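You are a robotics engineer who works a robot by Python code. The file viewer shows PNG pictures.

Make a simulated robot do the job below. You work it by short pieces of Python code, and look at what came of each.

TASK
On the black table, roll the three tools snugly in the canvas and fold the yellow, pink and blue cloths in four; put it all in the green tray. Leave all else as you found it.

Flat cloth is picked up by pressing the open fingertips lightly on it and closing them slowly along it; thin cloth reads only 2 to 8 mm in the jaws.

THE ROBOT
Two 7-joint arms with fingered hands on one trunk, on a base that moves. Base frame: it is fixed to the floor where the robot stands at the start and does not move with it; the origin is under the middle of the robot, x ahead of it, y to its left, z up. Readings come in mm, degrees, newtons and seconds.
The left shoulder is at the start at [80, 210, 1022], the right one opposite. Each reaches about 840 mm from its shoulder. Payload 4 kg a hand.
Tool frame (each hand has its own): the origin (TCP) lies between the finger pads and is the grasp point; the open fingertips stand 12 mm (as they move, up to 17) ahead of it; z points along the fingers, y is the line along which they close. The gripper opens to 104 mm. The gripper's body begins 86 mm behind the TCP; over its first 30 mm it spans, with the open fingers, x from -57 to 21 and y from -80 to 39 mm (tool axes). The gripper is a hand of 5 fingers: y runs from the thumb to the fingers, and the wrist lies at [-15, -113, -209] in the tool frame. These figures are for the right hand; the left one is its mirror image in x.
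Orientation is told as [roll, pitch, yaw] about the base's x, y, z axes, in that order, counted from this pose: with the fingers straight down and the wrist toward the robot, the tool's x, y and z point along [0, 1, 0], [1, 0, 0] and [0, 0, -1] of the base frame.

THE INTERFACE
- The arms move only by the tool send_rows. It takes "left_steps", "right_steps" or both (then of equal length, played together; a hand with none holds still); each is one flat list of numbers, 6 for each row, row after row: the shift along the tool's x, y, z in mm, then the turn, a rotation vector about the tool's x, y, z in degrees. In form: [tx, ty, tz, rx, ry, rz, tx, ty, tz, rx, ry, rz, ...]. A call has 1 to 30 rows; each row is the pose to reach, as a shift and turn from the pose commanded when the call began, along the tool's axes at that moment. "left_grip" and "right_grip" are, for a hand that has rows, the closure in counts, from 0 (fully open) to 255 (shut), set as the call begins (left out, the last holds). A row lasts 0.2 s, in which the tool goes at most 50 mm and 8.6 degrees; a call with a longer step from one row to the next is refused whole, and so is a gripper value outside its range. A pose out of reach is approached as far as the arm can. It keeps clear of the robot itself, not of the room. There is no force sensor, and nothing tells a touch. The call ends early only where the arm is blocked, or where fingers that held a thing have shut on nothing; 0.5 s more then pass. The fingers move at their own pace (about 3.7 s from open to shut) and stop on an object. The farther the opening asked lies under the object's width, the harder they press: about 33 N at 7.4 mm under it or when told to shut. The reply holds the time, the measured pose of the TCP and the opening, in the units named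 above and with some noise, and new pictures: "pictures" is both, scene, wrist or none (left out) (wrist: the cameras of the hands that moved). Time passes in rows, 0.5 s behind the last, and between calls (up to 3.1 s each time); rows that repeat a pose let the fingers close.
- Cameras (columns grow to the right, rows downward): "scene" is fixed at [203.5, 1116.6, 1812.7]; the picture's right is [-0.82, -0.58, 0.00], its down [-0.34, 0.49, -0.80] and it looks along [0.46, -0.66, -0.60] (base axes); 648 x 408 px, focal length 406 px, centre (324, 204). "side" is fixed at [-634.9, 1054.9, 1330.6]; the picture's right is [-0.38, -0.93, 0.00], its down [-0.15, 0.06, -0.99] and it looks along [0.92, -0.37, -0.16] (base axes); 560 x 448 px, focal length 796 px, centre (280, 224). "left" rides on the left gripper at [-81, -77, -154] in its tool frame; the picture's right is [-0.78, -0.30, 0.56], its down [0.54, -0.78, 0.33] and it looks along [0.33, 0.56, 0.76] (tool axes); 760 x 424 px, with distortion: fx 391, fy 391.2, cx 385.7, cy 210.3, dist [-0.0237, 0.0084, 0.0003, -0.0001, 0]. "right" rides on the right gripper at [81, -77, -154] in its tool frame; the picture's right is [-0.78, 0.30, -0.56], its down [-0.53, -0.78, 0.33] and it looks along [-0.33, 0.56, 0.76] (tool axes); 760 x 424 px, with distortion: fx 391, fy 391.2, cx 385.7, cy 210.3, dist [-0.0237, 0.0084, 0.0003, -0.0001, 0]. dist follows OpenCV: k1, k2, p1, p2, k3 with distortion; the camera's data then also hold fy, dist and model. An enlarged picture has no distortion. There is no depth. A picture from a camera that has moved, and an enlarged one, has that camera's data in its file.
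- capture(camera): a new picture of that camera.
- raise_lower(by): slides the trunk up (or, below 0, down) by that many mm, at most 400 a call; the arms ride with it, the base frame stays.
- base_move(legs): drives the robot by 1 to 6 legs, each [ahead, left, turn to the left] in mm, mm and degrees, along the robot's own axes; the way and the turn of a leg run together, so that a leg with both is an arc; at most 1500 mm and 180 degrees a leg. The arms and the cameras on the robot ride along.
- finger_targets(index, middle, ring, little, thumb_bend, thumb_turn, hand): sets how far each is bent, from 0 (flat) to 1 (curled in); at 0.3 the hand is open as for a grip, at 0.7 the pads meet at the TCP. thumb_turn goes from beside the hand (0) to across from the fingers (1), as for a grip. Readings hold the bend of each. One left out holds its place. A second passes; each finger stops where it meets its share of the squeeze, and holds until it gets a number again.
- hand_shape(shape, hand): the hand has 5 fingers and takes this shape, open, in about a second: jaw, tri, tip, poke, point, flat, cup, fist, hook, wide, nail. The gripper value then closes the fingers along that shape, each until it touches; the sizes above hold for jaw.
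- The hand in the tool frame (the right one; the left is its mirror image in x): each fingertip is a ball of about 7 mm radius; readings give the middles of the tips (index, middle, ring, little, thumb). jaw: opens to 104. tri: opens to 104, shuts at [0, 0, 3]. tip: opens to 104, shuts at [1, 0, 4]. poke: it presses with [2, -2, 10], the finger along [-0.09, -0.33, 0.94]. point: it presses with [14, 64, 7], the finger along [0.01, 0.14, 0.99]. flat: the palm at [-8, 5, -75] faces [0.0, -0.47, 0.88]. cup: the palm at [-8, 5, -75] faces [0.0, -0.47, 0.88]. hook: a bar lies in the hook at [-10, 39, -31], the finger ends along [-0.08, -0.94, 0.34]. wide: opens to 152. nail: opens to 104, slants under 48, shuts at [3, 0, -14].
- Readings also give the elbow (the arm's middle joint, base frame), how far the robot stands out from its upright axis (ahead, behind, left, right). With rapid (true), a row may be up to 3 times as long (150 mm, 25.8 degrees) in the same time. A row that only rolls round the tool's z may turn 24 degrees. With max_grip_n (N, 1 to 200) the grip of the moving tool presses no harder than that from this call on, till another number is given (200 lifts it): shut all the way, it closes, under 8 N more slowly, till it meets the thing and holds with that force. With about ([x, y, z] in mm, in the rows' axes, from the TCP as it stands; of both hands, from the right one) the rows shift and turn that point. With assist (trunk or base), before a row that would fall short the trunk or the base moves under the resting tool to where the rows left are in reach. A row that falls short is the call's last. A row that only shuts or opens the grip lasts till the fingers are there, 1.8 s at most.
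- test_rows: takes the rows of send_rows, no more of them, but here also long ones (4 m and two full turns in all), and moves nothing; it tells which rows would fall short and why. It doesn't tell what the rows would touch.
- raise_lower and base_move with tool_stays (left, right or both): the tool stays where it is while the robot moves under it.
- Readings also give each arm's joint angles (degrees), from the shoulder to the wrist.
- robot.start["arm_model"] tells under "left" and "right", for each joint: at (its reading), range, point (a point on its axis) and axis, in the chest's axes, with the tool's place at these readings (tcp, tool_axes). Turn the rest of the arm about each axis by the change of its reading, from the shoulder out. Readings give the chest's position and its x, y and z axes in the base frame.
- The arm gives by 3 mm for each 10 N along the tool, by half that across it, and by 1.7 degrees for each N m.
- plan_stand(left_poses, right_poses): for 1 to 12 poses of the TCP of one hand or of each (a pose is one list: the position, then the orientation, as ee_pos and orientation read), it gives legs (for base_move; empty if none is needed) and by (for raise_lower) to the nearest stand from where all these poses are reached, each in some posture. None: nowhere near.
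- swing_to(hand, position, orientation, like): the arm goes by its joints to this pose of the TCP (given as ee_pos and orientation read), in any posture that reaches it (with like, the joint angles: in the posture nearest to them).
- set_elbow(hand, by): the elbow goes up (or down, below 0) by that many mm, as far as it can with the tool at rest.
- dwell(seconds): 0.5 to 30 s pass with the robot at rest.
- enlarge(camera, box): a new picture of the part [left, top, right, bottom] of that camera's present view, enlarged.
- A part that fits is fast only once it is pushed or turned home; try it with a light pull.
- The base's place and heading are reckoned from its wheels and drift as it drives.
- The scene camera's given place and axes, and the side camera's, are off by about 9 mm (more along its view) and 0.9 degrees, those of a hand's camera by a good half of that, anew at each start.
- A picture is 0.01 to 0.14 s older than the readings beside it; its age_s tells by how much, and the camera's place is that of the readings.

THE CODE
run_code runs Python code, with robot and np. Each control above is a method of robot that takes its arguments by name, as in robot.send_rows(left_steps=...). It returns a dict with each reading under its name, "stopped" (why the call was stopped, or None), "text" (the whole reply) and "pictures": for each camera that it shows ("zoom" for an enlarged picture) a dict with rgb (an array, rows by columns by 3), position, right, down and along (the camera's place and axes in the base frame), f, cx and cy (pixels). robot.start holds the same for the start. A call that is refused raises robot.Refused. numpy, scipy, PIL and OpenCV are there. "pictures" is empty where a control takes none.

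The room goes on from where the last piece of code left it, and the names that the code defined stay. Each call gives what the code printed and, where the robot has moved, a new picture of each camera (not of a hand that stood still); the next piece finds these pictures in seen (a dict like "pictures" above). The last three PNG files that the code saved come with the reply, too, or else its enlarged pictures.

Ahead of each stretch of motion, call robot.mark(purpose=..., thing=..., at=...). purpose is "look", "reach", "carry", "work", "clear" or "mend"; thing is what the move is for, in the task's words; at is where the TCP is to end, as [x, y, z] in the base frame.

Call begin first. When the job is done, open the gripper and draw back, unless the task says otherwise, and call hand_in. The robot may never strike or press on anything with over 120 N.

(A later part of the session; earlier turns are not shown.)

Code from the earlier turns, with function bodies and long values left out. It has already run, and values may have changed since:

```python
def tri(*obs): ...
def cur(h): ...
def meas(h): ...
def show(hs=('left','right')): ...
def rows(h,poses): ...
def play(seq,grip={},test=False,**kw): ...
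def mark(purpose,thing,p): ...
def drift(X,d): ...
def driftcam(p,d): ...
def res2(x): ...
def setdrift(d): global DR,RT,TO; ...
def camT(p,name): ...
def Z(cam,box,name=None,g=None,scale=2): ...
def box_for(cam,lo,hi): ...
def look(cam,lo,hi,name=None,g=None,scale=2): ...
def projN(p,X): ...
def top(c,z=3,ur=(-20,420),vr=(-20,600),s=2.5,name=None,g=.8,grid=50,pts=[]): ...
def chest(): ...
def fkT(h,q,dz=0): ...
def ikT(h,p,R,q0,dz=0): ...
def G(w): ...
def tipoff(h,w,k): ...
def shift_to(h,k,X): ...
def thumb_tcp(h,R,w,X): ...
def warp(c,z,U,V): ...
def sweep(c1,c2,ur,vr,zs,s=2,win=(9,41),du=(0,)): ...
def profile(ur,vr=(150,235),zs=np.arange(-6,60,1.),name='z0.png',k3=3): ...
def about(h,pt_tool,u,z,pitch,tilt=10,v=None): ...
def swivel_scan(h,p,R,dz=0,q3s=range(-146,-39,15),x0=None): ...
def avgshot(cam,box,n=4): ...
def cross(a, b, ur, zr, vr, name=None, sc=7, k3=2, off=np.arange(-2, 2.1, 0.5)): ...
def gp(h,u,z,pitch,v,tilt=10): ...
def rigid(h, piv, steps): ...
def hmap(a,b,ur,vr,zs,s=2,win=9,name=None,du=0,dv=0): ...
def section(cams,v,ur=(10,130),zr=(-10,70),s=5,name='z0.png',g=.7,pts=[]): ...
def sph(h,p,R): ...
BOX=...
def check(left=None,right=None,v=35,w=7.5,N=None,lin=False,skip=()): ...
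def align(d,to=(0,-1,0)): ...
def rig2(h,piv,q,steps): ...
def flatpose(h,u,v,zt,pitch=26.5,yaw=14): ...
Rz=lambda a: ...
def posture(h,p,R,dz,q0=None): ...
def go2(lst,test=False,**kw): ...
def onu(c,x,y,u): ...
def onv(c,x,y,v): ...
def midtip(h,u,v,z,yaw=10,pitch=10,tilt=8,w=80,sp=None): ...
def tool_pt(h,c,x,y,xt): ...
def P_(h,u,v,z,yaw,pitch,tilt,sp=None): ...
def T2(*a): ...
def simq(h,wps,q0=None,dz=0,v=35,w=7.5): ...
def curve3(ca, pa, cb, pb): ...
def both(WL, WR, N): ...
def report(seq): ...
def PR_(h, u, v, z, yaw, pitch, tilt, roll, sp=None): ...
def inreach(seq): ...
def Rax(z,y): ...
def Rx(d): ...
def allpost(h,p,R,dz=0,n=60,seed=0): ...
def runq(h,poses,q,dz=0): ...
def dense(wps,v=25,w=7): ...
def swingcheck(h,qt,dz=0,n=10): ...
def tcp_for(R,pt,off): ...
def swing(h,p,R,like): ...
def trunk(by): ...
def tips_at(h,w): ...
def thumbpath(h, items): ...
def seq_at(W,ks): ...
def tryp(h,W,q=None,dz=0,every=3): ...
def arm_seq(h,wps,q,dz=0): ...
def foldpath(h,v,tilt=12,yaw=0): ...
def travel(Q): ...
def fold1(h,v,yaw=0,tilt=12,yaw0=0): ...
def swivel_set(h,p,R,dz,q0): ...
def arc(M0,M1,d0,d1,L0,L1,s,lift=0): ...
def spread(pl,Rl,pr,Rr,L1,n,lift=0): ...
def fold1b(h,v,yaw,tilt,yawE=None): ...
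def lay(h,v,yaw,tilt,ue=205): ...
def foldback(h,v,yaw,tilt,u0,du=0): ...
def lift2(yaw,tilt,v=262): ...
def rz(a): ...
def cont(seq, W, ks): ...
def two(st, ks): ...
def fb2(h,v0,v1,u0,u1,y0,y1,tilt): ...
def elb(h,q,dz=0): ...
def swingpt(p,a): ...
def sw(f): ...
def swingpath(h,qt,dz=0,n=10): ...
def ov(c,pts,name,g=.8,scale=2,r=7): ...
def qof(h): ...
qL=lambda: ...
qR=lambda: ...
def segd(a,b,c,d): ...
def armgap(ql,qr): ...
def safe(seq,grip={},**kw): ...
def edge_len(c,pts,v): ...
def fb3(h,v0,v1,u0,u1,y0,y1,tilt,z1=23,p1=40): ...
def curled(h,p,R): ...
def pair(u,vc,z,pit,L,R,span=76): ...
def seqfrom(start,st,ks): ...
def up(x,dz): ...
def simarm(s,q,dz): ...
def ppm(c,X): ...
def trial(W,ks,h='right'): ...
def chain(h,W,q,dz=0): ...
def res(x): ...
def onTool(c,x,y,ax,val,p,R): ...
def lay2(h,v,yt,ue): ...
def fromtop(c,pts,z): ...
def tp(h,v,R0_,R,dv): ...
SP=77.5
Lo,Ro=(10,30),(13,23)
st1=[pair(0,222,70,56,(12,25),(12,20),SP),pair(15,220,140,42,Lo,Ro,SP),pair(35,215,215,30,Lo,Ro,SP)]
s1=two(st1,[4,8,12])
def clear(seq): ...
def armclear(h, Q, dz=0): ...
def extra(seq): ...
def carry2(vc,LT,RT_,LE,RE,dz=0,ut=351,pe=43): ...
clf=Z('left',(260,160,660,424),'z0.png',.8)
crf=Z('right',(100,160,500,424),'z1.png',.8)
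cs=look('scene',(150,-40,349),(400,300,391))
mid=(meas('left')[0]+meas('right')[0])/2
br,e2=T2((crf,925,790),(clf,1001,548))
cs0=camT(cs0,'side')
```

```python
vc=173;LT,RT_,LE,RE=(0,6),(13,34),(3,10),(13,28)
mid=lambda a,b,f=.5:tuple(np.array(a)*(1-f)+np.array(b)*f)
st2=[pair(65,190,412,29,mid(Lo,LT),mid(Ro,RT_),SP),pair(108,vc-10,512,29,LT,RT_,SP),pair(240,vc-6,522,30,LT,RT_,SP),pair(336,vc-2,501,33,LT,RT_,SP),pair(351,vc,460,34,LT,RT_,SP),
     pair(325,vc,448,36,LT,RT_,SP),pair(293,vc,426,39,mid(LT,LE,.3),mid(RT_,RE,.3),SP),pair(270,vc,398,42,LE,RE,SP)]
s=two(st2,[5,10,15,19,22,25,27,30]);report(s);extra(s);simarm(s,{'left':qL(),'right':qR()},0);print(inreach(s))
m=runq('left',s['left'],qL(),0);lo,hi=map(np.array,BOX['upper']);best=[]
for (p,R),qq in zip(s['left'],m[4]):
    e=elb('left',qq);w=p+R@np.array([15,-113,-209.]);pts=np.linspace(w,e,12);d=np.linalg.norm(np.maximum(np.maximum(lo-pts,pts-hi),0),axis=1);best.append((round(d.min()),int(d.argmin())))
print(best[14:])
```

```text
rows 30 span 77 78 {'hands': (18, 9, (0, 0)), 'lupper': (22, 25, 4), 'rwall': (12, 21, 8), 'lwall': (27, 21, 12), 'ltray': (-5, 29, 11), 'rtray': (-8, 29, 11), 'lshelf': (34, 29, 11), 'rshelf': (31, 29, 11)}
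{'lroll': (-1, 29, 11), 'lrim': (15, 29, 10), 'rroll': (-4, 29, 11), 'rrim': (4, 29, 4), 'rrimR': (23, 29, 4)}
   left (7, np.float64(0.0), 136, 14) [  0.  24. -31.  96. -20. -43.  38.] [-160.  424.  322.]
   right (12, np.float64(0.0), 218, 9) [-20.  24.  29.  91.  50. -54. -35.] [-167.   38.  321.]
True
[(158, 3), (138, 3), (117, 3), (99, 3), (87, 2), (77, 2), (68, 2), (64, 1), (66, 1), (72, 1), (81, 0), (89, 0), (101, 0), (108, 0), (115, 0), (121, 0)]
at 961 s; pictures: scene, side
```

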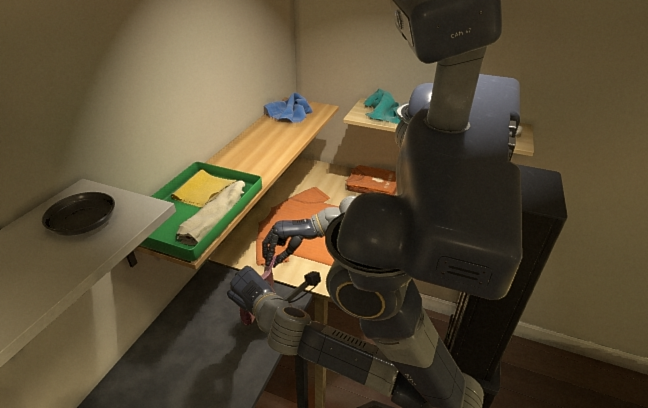

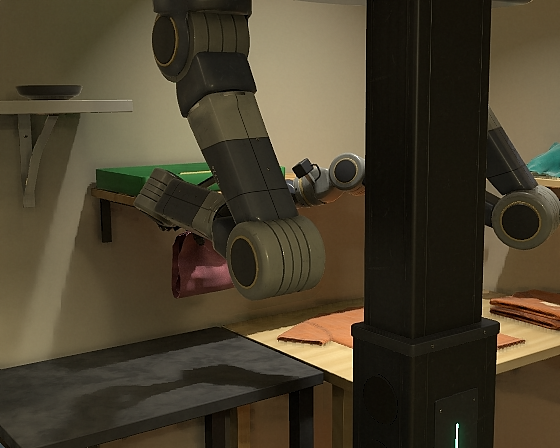

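```python
s_all=s
safe({h:s_all[h][:19] for h in s_all});show()
cd=look('side',(100,150,340),(380,420,640),'z0.png',.7)
cs=look('scene',(120,100,400),(380,400,620),'z1.png',.8)
clf=Z('left',(260,130,660,424),'z2.png',.8);crf=Z('right',(100,160,500,424))
```

```text
left t 965.4 pos [338.6 208.8 500. ] err [ 2.6 -1.  -1. ] rot err [-0.3  0.4 -0.2] open 0.0 elbow [-31. 409. 416.] q [ -4.  55. -31.  82.  -6. -68.  37.]
right t 965.4 pos [337.4 131.8 500.2] err [ 1.4 -0.5 -0.8] rot err [-0.1  0.1  0. ] open 0.0 elbow [-45.  52. 403.] q [-12.  52.  27.  77.  36. -73. -21.]
at 967 s; pictures: scene, right, left, side, z0.png, z1.png, z2.png
```

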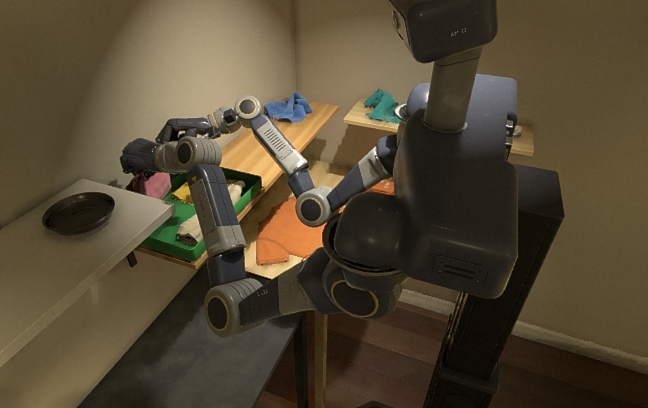

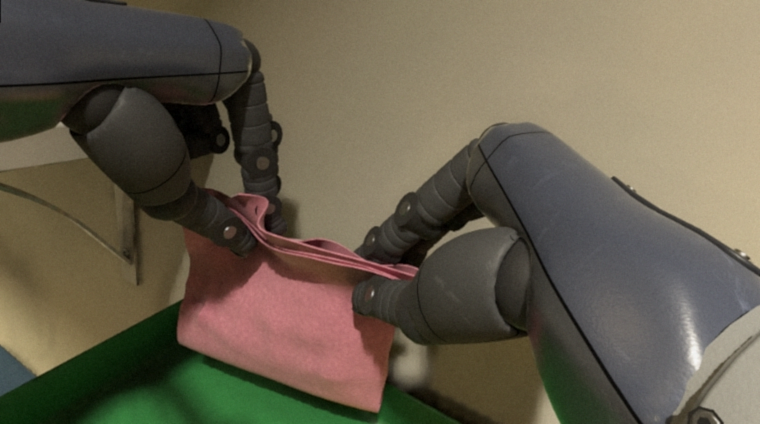

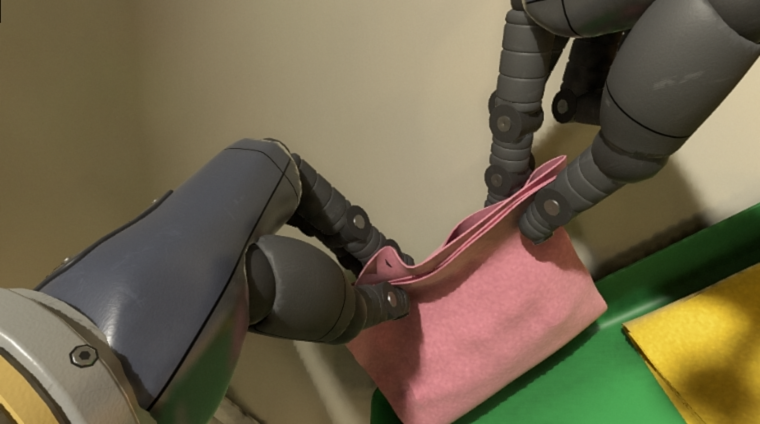

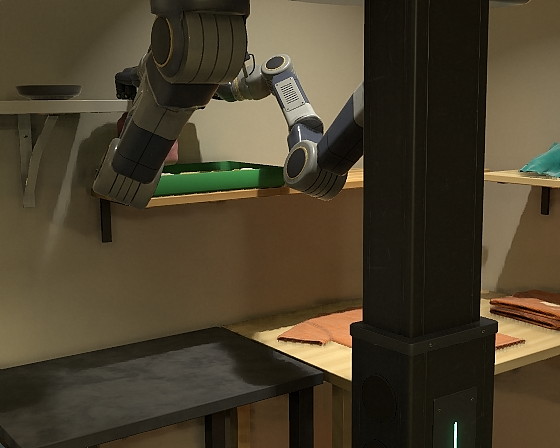

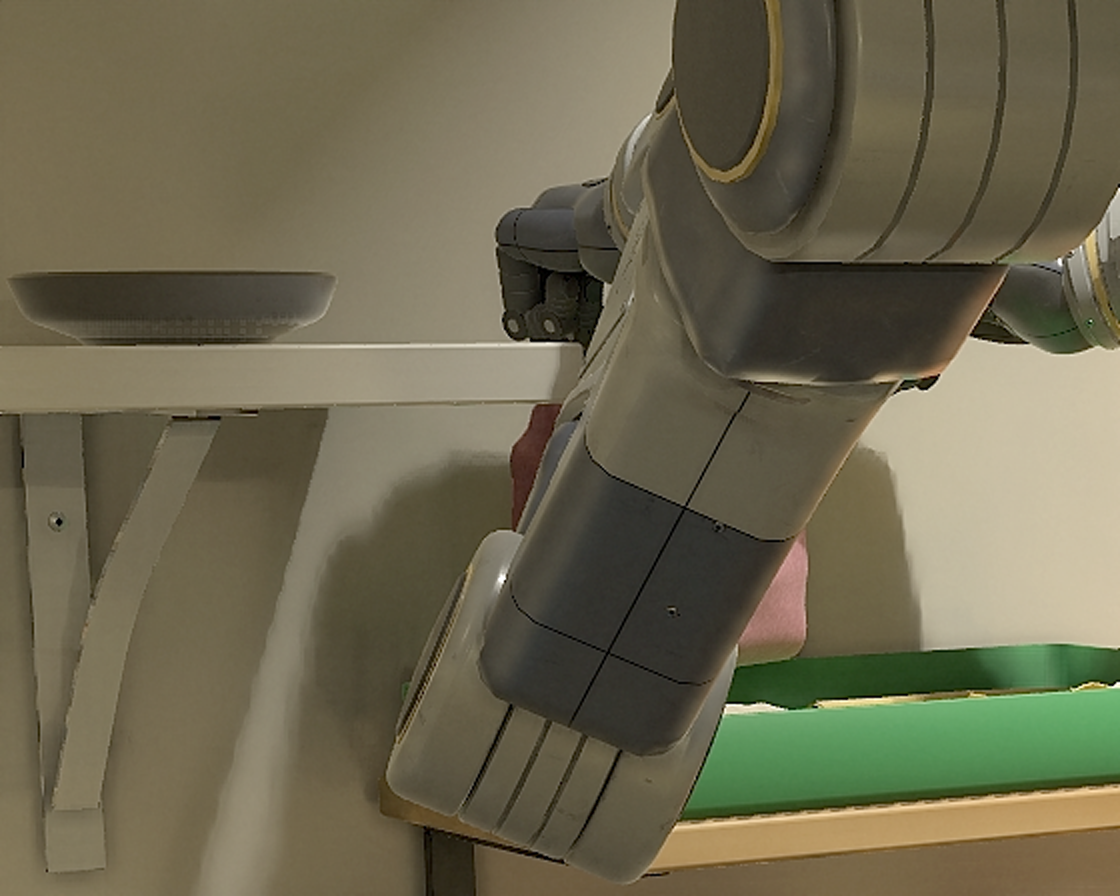

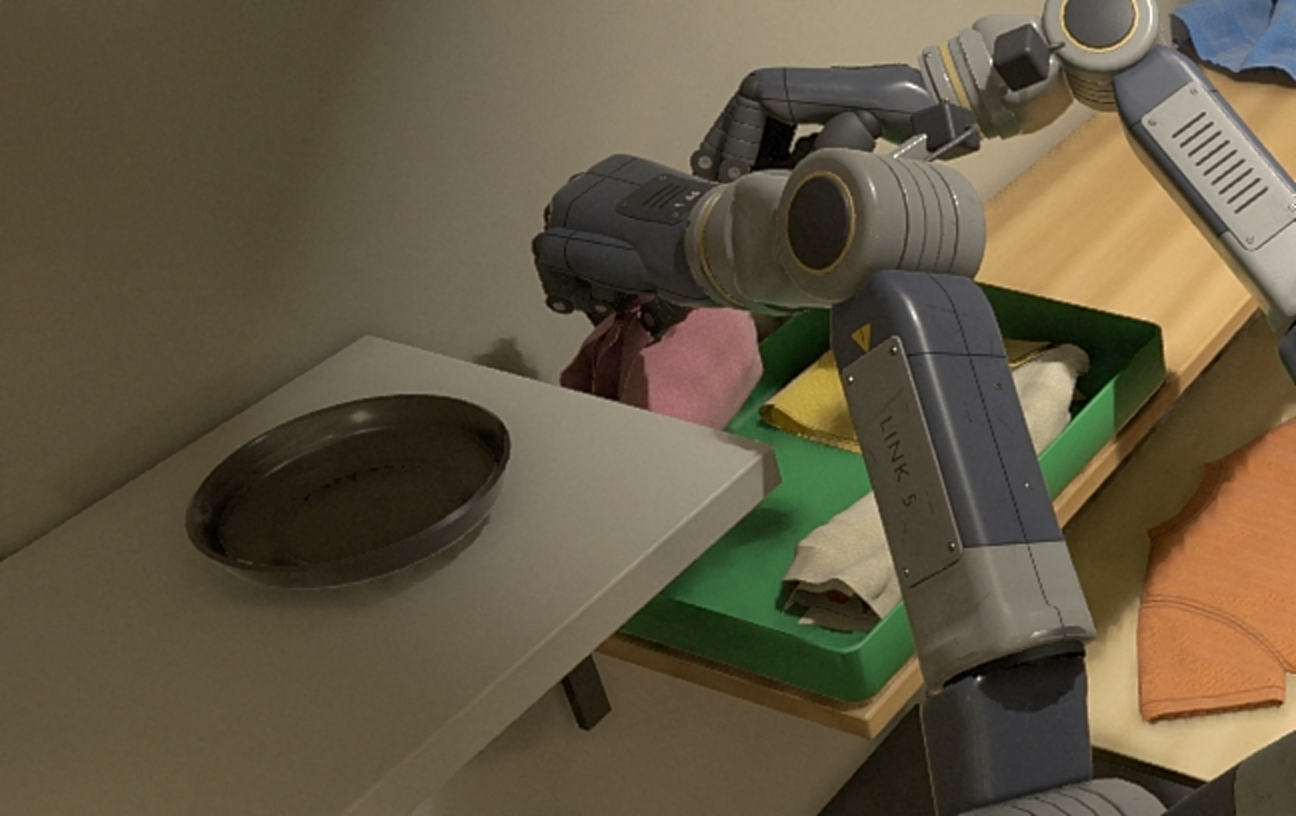

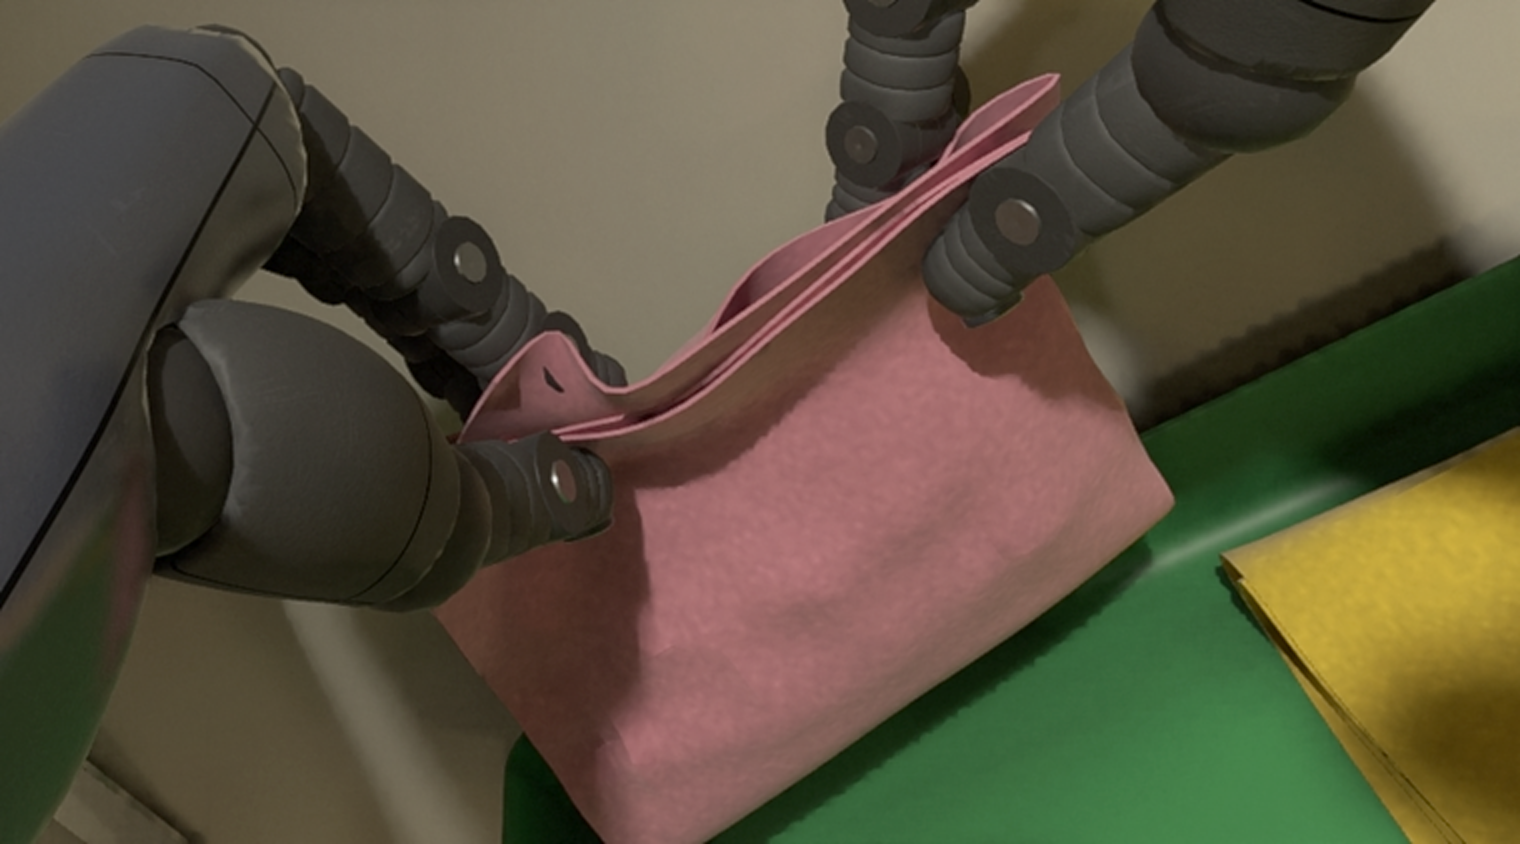

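```python
crw=Z('right',(0,0,760,424))
print('right corner',T2((clf,1175,500),(crw,757,824)))
print('left corner',[onv(crw,178,342,v).round() for v in(245,252,260)])
rest={h:s_all[h][19:] for h in s_all}
m=runq('left',rest['left'],qL(),0);best=[]
for (p,R),qq in zip(rest['left'],m[4]):
    e=elb('left',qq);w=p+R@np.array([15,-113,-209.]);pts=np.linspace(w,e,24);d=np.linalg.norm(np.maximum(np.maximum(lo-pts,pts-hi),0),axis=1);best.append((round(d.min()),int(d.argmin()),w.round().tolist()))
print(best)
```

```text
right corner (array([358.3, 118.8, 395.7]), [2.7, 2.7])
left corner [array([315., 245., 407.]), array([321., 252., 399.]), array([327., 260., 390.])]
[(75, 5, [136.0, 247.0, 599.0]), (66, 4, [140.0, 248.0, 581.0]), (62, 3, [142.0, 249.0, 568.0]), (64, 3, [137.0, 249.0, 561.0]), (71, 2, [125.0, 249.0, 555.0]), (79, 1, [112.0, 249.0, 548.0]), (89, 0, [94.0, 252.0, 533.0]), (101, 0, [77.0, 256.0, 515.0]), (108, 0, [66.0, 262.0, 500.0]), (115, 0, [58.0, 268.0, 487.0]), (121, 0, [53.0, 274.0, 473.0])]
at 967 s; pictures: 2095_zoom.png
```

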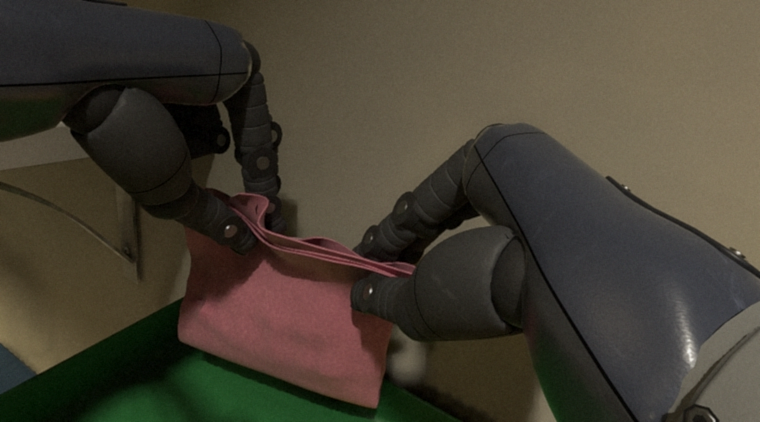

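```python
def pr2(uL,uR,vc,z,pit,L,R,span=77): return (P_('left',uL,vc+span/2,z,L[0],pit,L[1]),P_('right',uR,vc-span/2,z,R[0],pit,R[1]))
st3=[pr2(354,342,172,460,34,LT,(11,34),76.5),pr2(327,320,172,448,36,LT,(11,34),77),pr2(292,292,173,426,39,mid(LT,LE,.3),(12,32),77.5),pr2(268,270,173,398,42,LE,RE,77.5)]
s=two(st3,[3,6,8,11]);report(s);extra(s)
m=runq('left',s['left'],qL(),0);best=[]
for (p,R),qq in zip(s['left'],m[4]):
    e=elb('left',qq);w=p+R@np.array([15,-113,-209.]);pts=np.linspace(w,e,24);d=np.linalg.norm(np.maximum(np.maximum(lo-pts,pts-hi),0),axis=1);best.append(round(d.min()))
print(best);assert min(best)>=58
safe(s);show()
cs=look('scene',(200,60,349),(400,300,400),'z0.png',.8)
cl=Z('left',(300,100,700,400),'z1.png',.8);cr=Z('right',(60,100,460,400),'z2.png',.8)
```

```text
rows 11 span 77 78 {'hands': (15, 2, (0, 0)), 'lwall': (24, 2, 12), 'lupper': (22, 6, 4), 'rwall': (22, 1, 8), 'ltray': (-5, 10, 11), 'rtray': (-8, 10, 11), 'lshelf': (34, 10, 11), 'rshelf': (31, 10, 11)}
{'lroll': (-1, 10, 11), 'lrim': (14, 10, 10), 'rroll': (-4, 10, 11), 'rrim': (4, 10, 4), 'rrimR': (23, 10, 4)}
[71, 63, 61, 63, 70, 79, 89, 102, 109, 117, 123]
left t 969.2 pos [269.  211.5 397.4] err [ 1.  -0.2 -0.6] rot err [-0.1  0.4 -0. ] open 0.0 elbow [-155.  435.  324.] q [  5.  25. -37.  97. -21. -45.  41.]
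right t 969.2 pos [270.3 133.1 398.3] err [ 0.3 -1.1  0.3] rot err [-0.1 -0.  -0.1] open 0.0 elbow [-167.   44.  322.] q [-22.  24.  32.  92.  50. -56. -36.]
at 969 s; pictures: scene, right, left, side, z0.png, z1.png, z2.png
```

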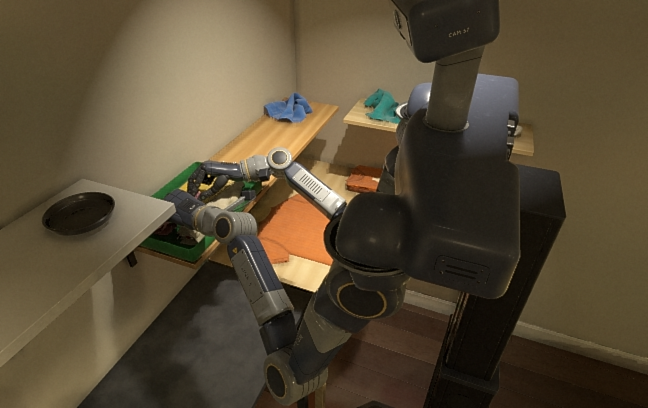

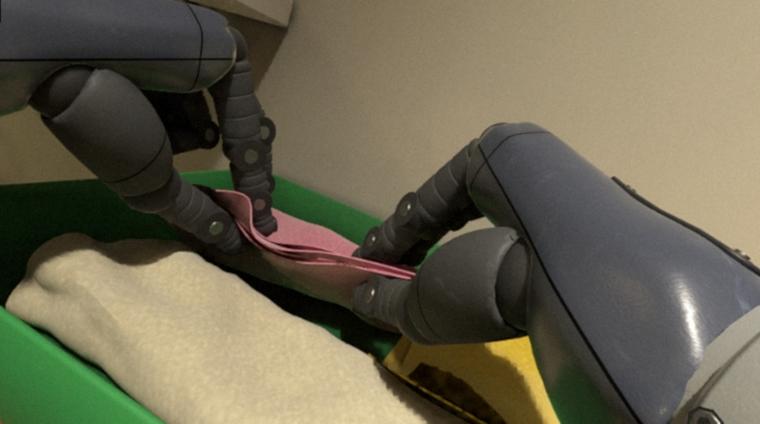

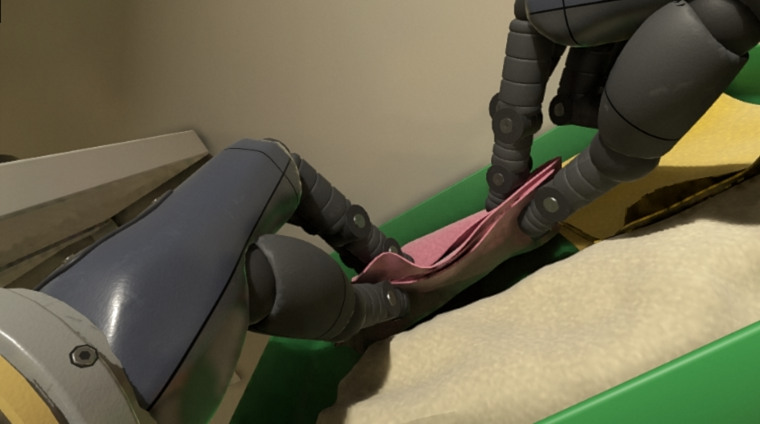

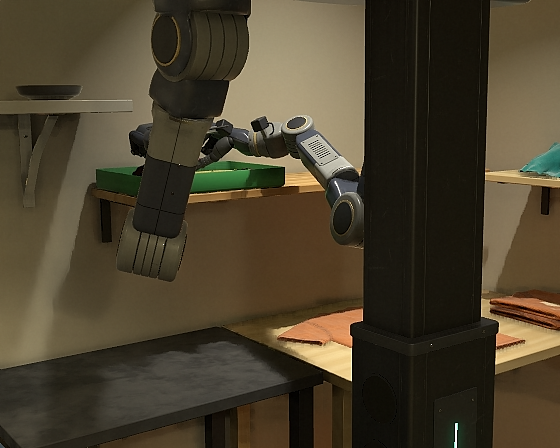

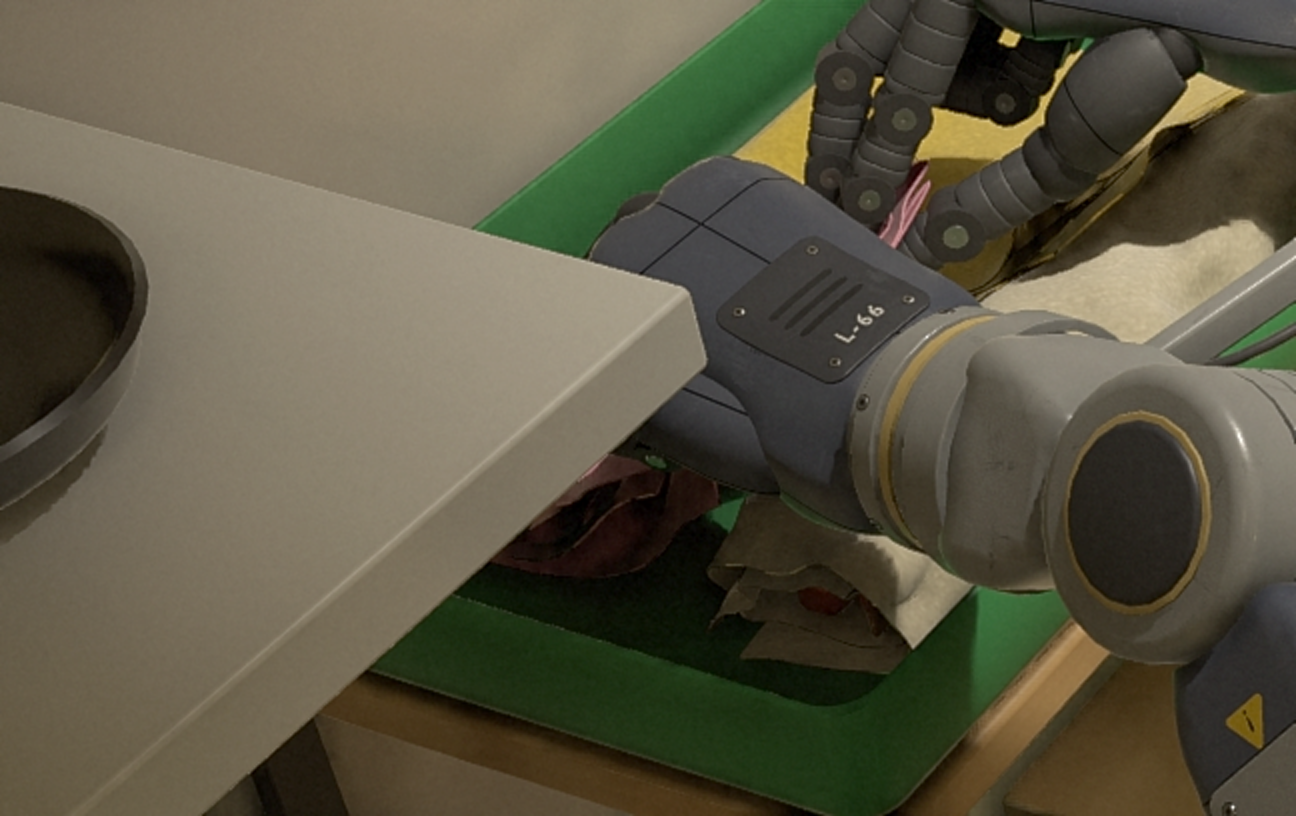

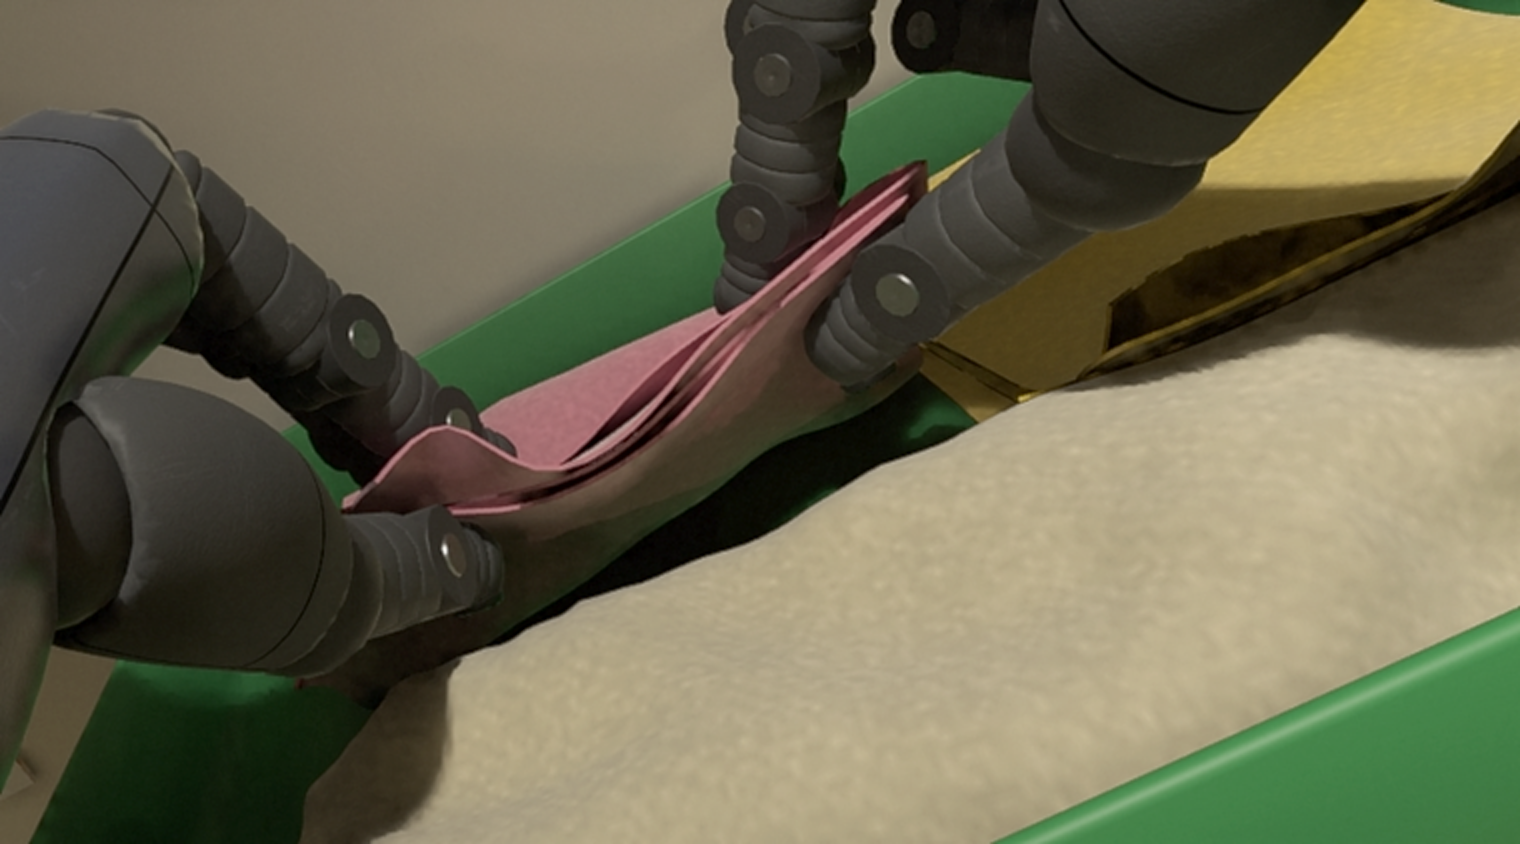

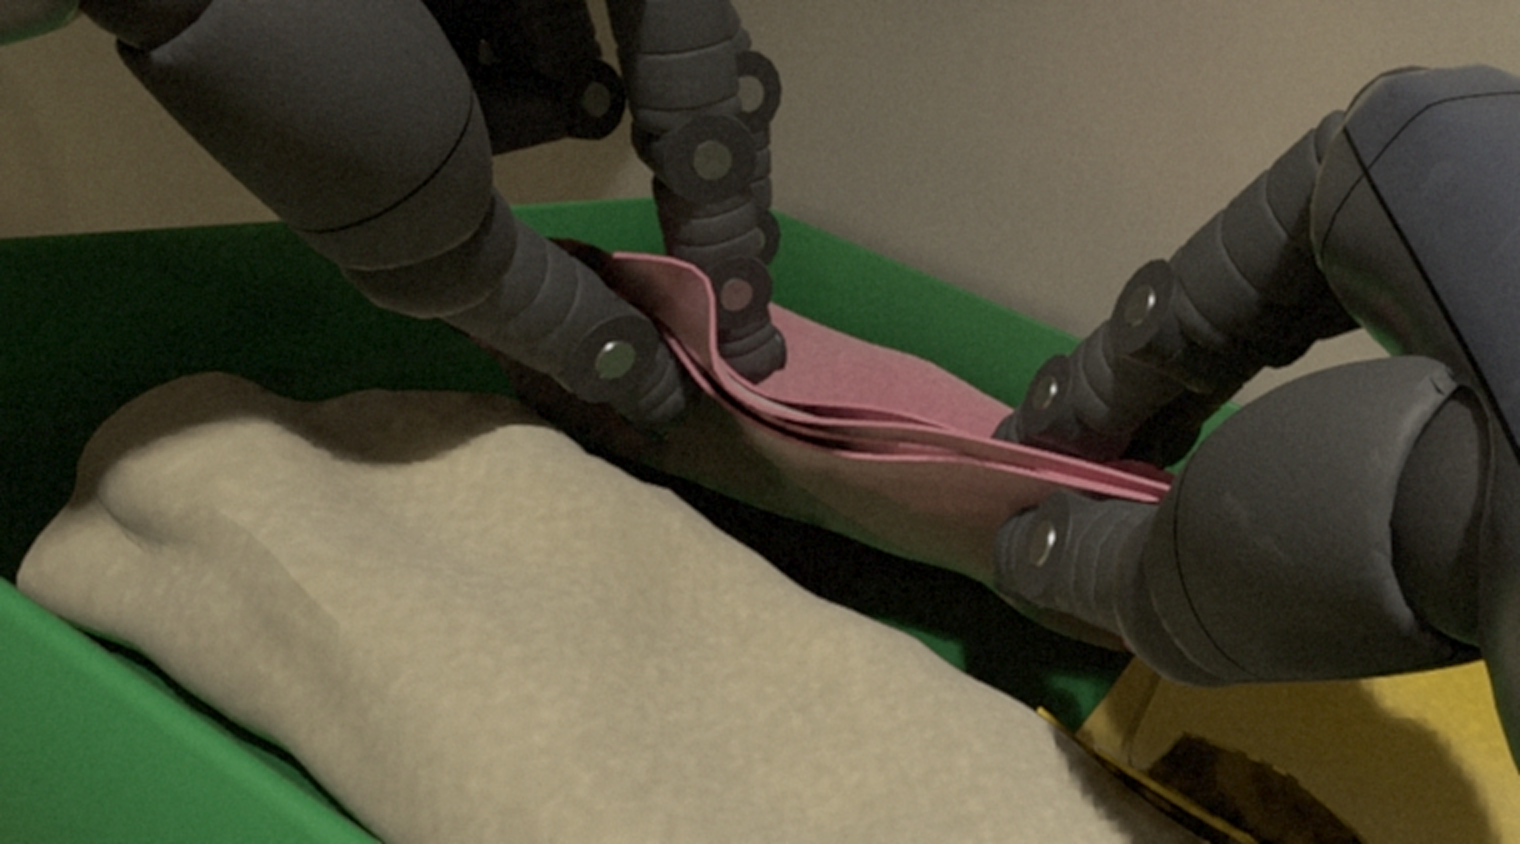

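```python
(pl,RL),(pr_,RR)=cur('left'),cur('right')
s=seq_at({'left':[(pl+[-5,0,-6],RL)],'right':[(pr_+[-6,0,-5],RR)]},[2]);extra(s);safe(s)
(pl,RL),(pr_,RR)=cur('left'),cur('right')
tl=pl+RL@tips_at('left',0)[2];tr=pr_+RR@tips_at('right',0)[2];print(tl,tr)
WL=thumbpath('left',[(tl+[-2,0,-1],RL,14),(tl+[-12,4,1],RL,31),(tl+[-31,10,8],RL,42),(tl+[-58,12,22],RL,42)])
WR=thumbpath('right',[(tr+[-2,0,-1],RR,14),(tr+[-13,-4,2],RR,31),(tr+[-32,-14,10],RR,42),(tr+[-58,-26,22],RR,42)])
s=seq_at({'left':WL,'right':WR},[3,6,9,12]);report(s);extra(s)
mark('clear','pink cloth',WL[-1][0]);safe(s,{'left':G(42),'right':G(42)});show()
cs=look('scene',(200,60,349),(400,300,400),'z0.png',.8)
cl=Z('left',(320,130,720,424),'z1.png',.8);cr=Z('right',(40,130,440,424),'z2.png',.8)
```

```text
{'lrim': (6, 1, 10), 'lroll': (-7, 1, 11), 'lrimL': (26, 1, 5), 'rrim': (0, 1, 4), 'rroll': (-9, 1, 11), 'rrimR': (21, 1, 4)}
[259.  211.4 384.5] [259.6 134.7 385.7]
rows 12 span 76 111 {'hands': (24, 1, (0, 0)), 'lshelf': (28, 0, 11), 'ltray': (-11, 0, 11), 'lupper': (16, 11, 6), 'rshelf': (27, 0, 11), 'rtray': (-12, 0, 11)}
{'lrim': (8, 0, 10), 'lroll': (-7, 0, 11), 'lrimL': (27, 0, 5), 'rrim': (1, 0, 4), 'rroll': (-8, 0, 11), 'rrimR': (22, 0, 4)}
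left t 973.7 pos [221.4 222.8 428.3] err [ 0.8 -0.1  0.2] rot err [-0.1  0.5 -0. ] open 42.8 elbow [-178.  436.  316.] q [  6.  21. -38. 110. -19. -53.  36.]
right t 973.7 pos [221.2 111.2 429.2] err [ 0.  -0.5  0.1] rot err [-0.   0.1 -0. ] open 43.6 elbow [-189.   33.  314.] q [-20.  19.  33. 105.  50. -63. -29.]
at 974 s; pictures: scene, right, left, side, z0.png, z1.png, z2.png
```

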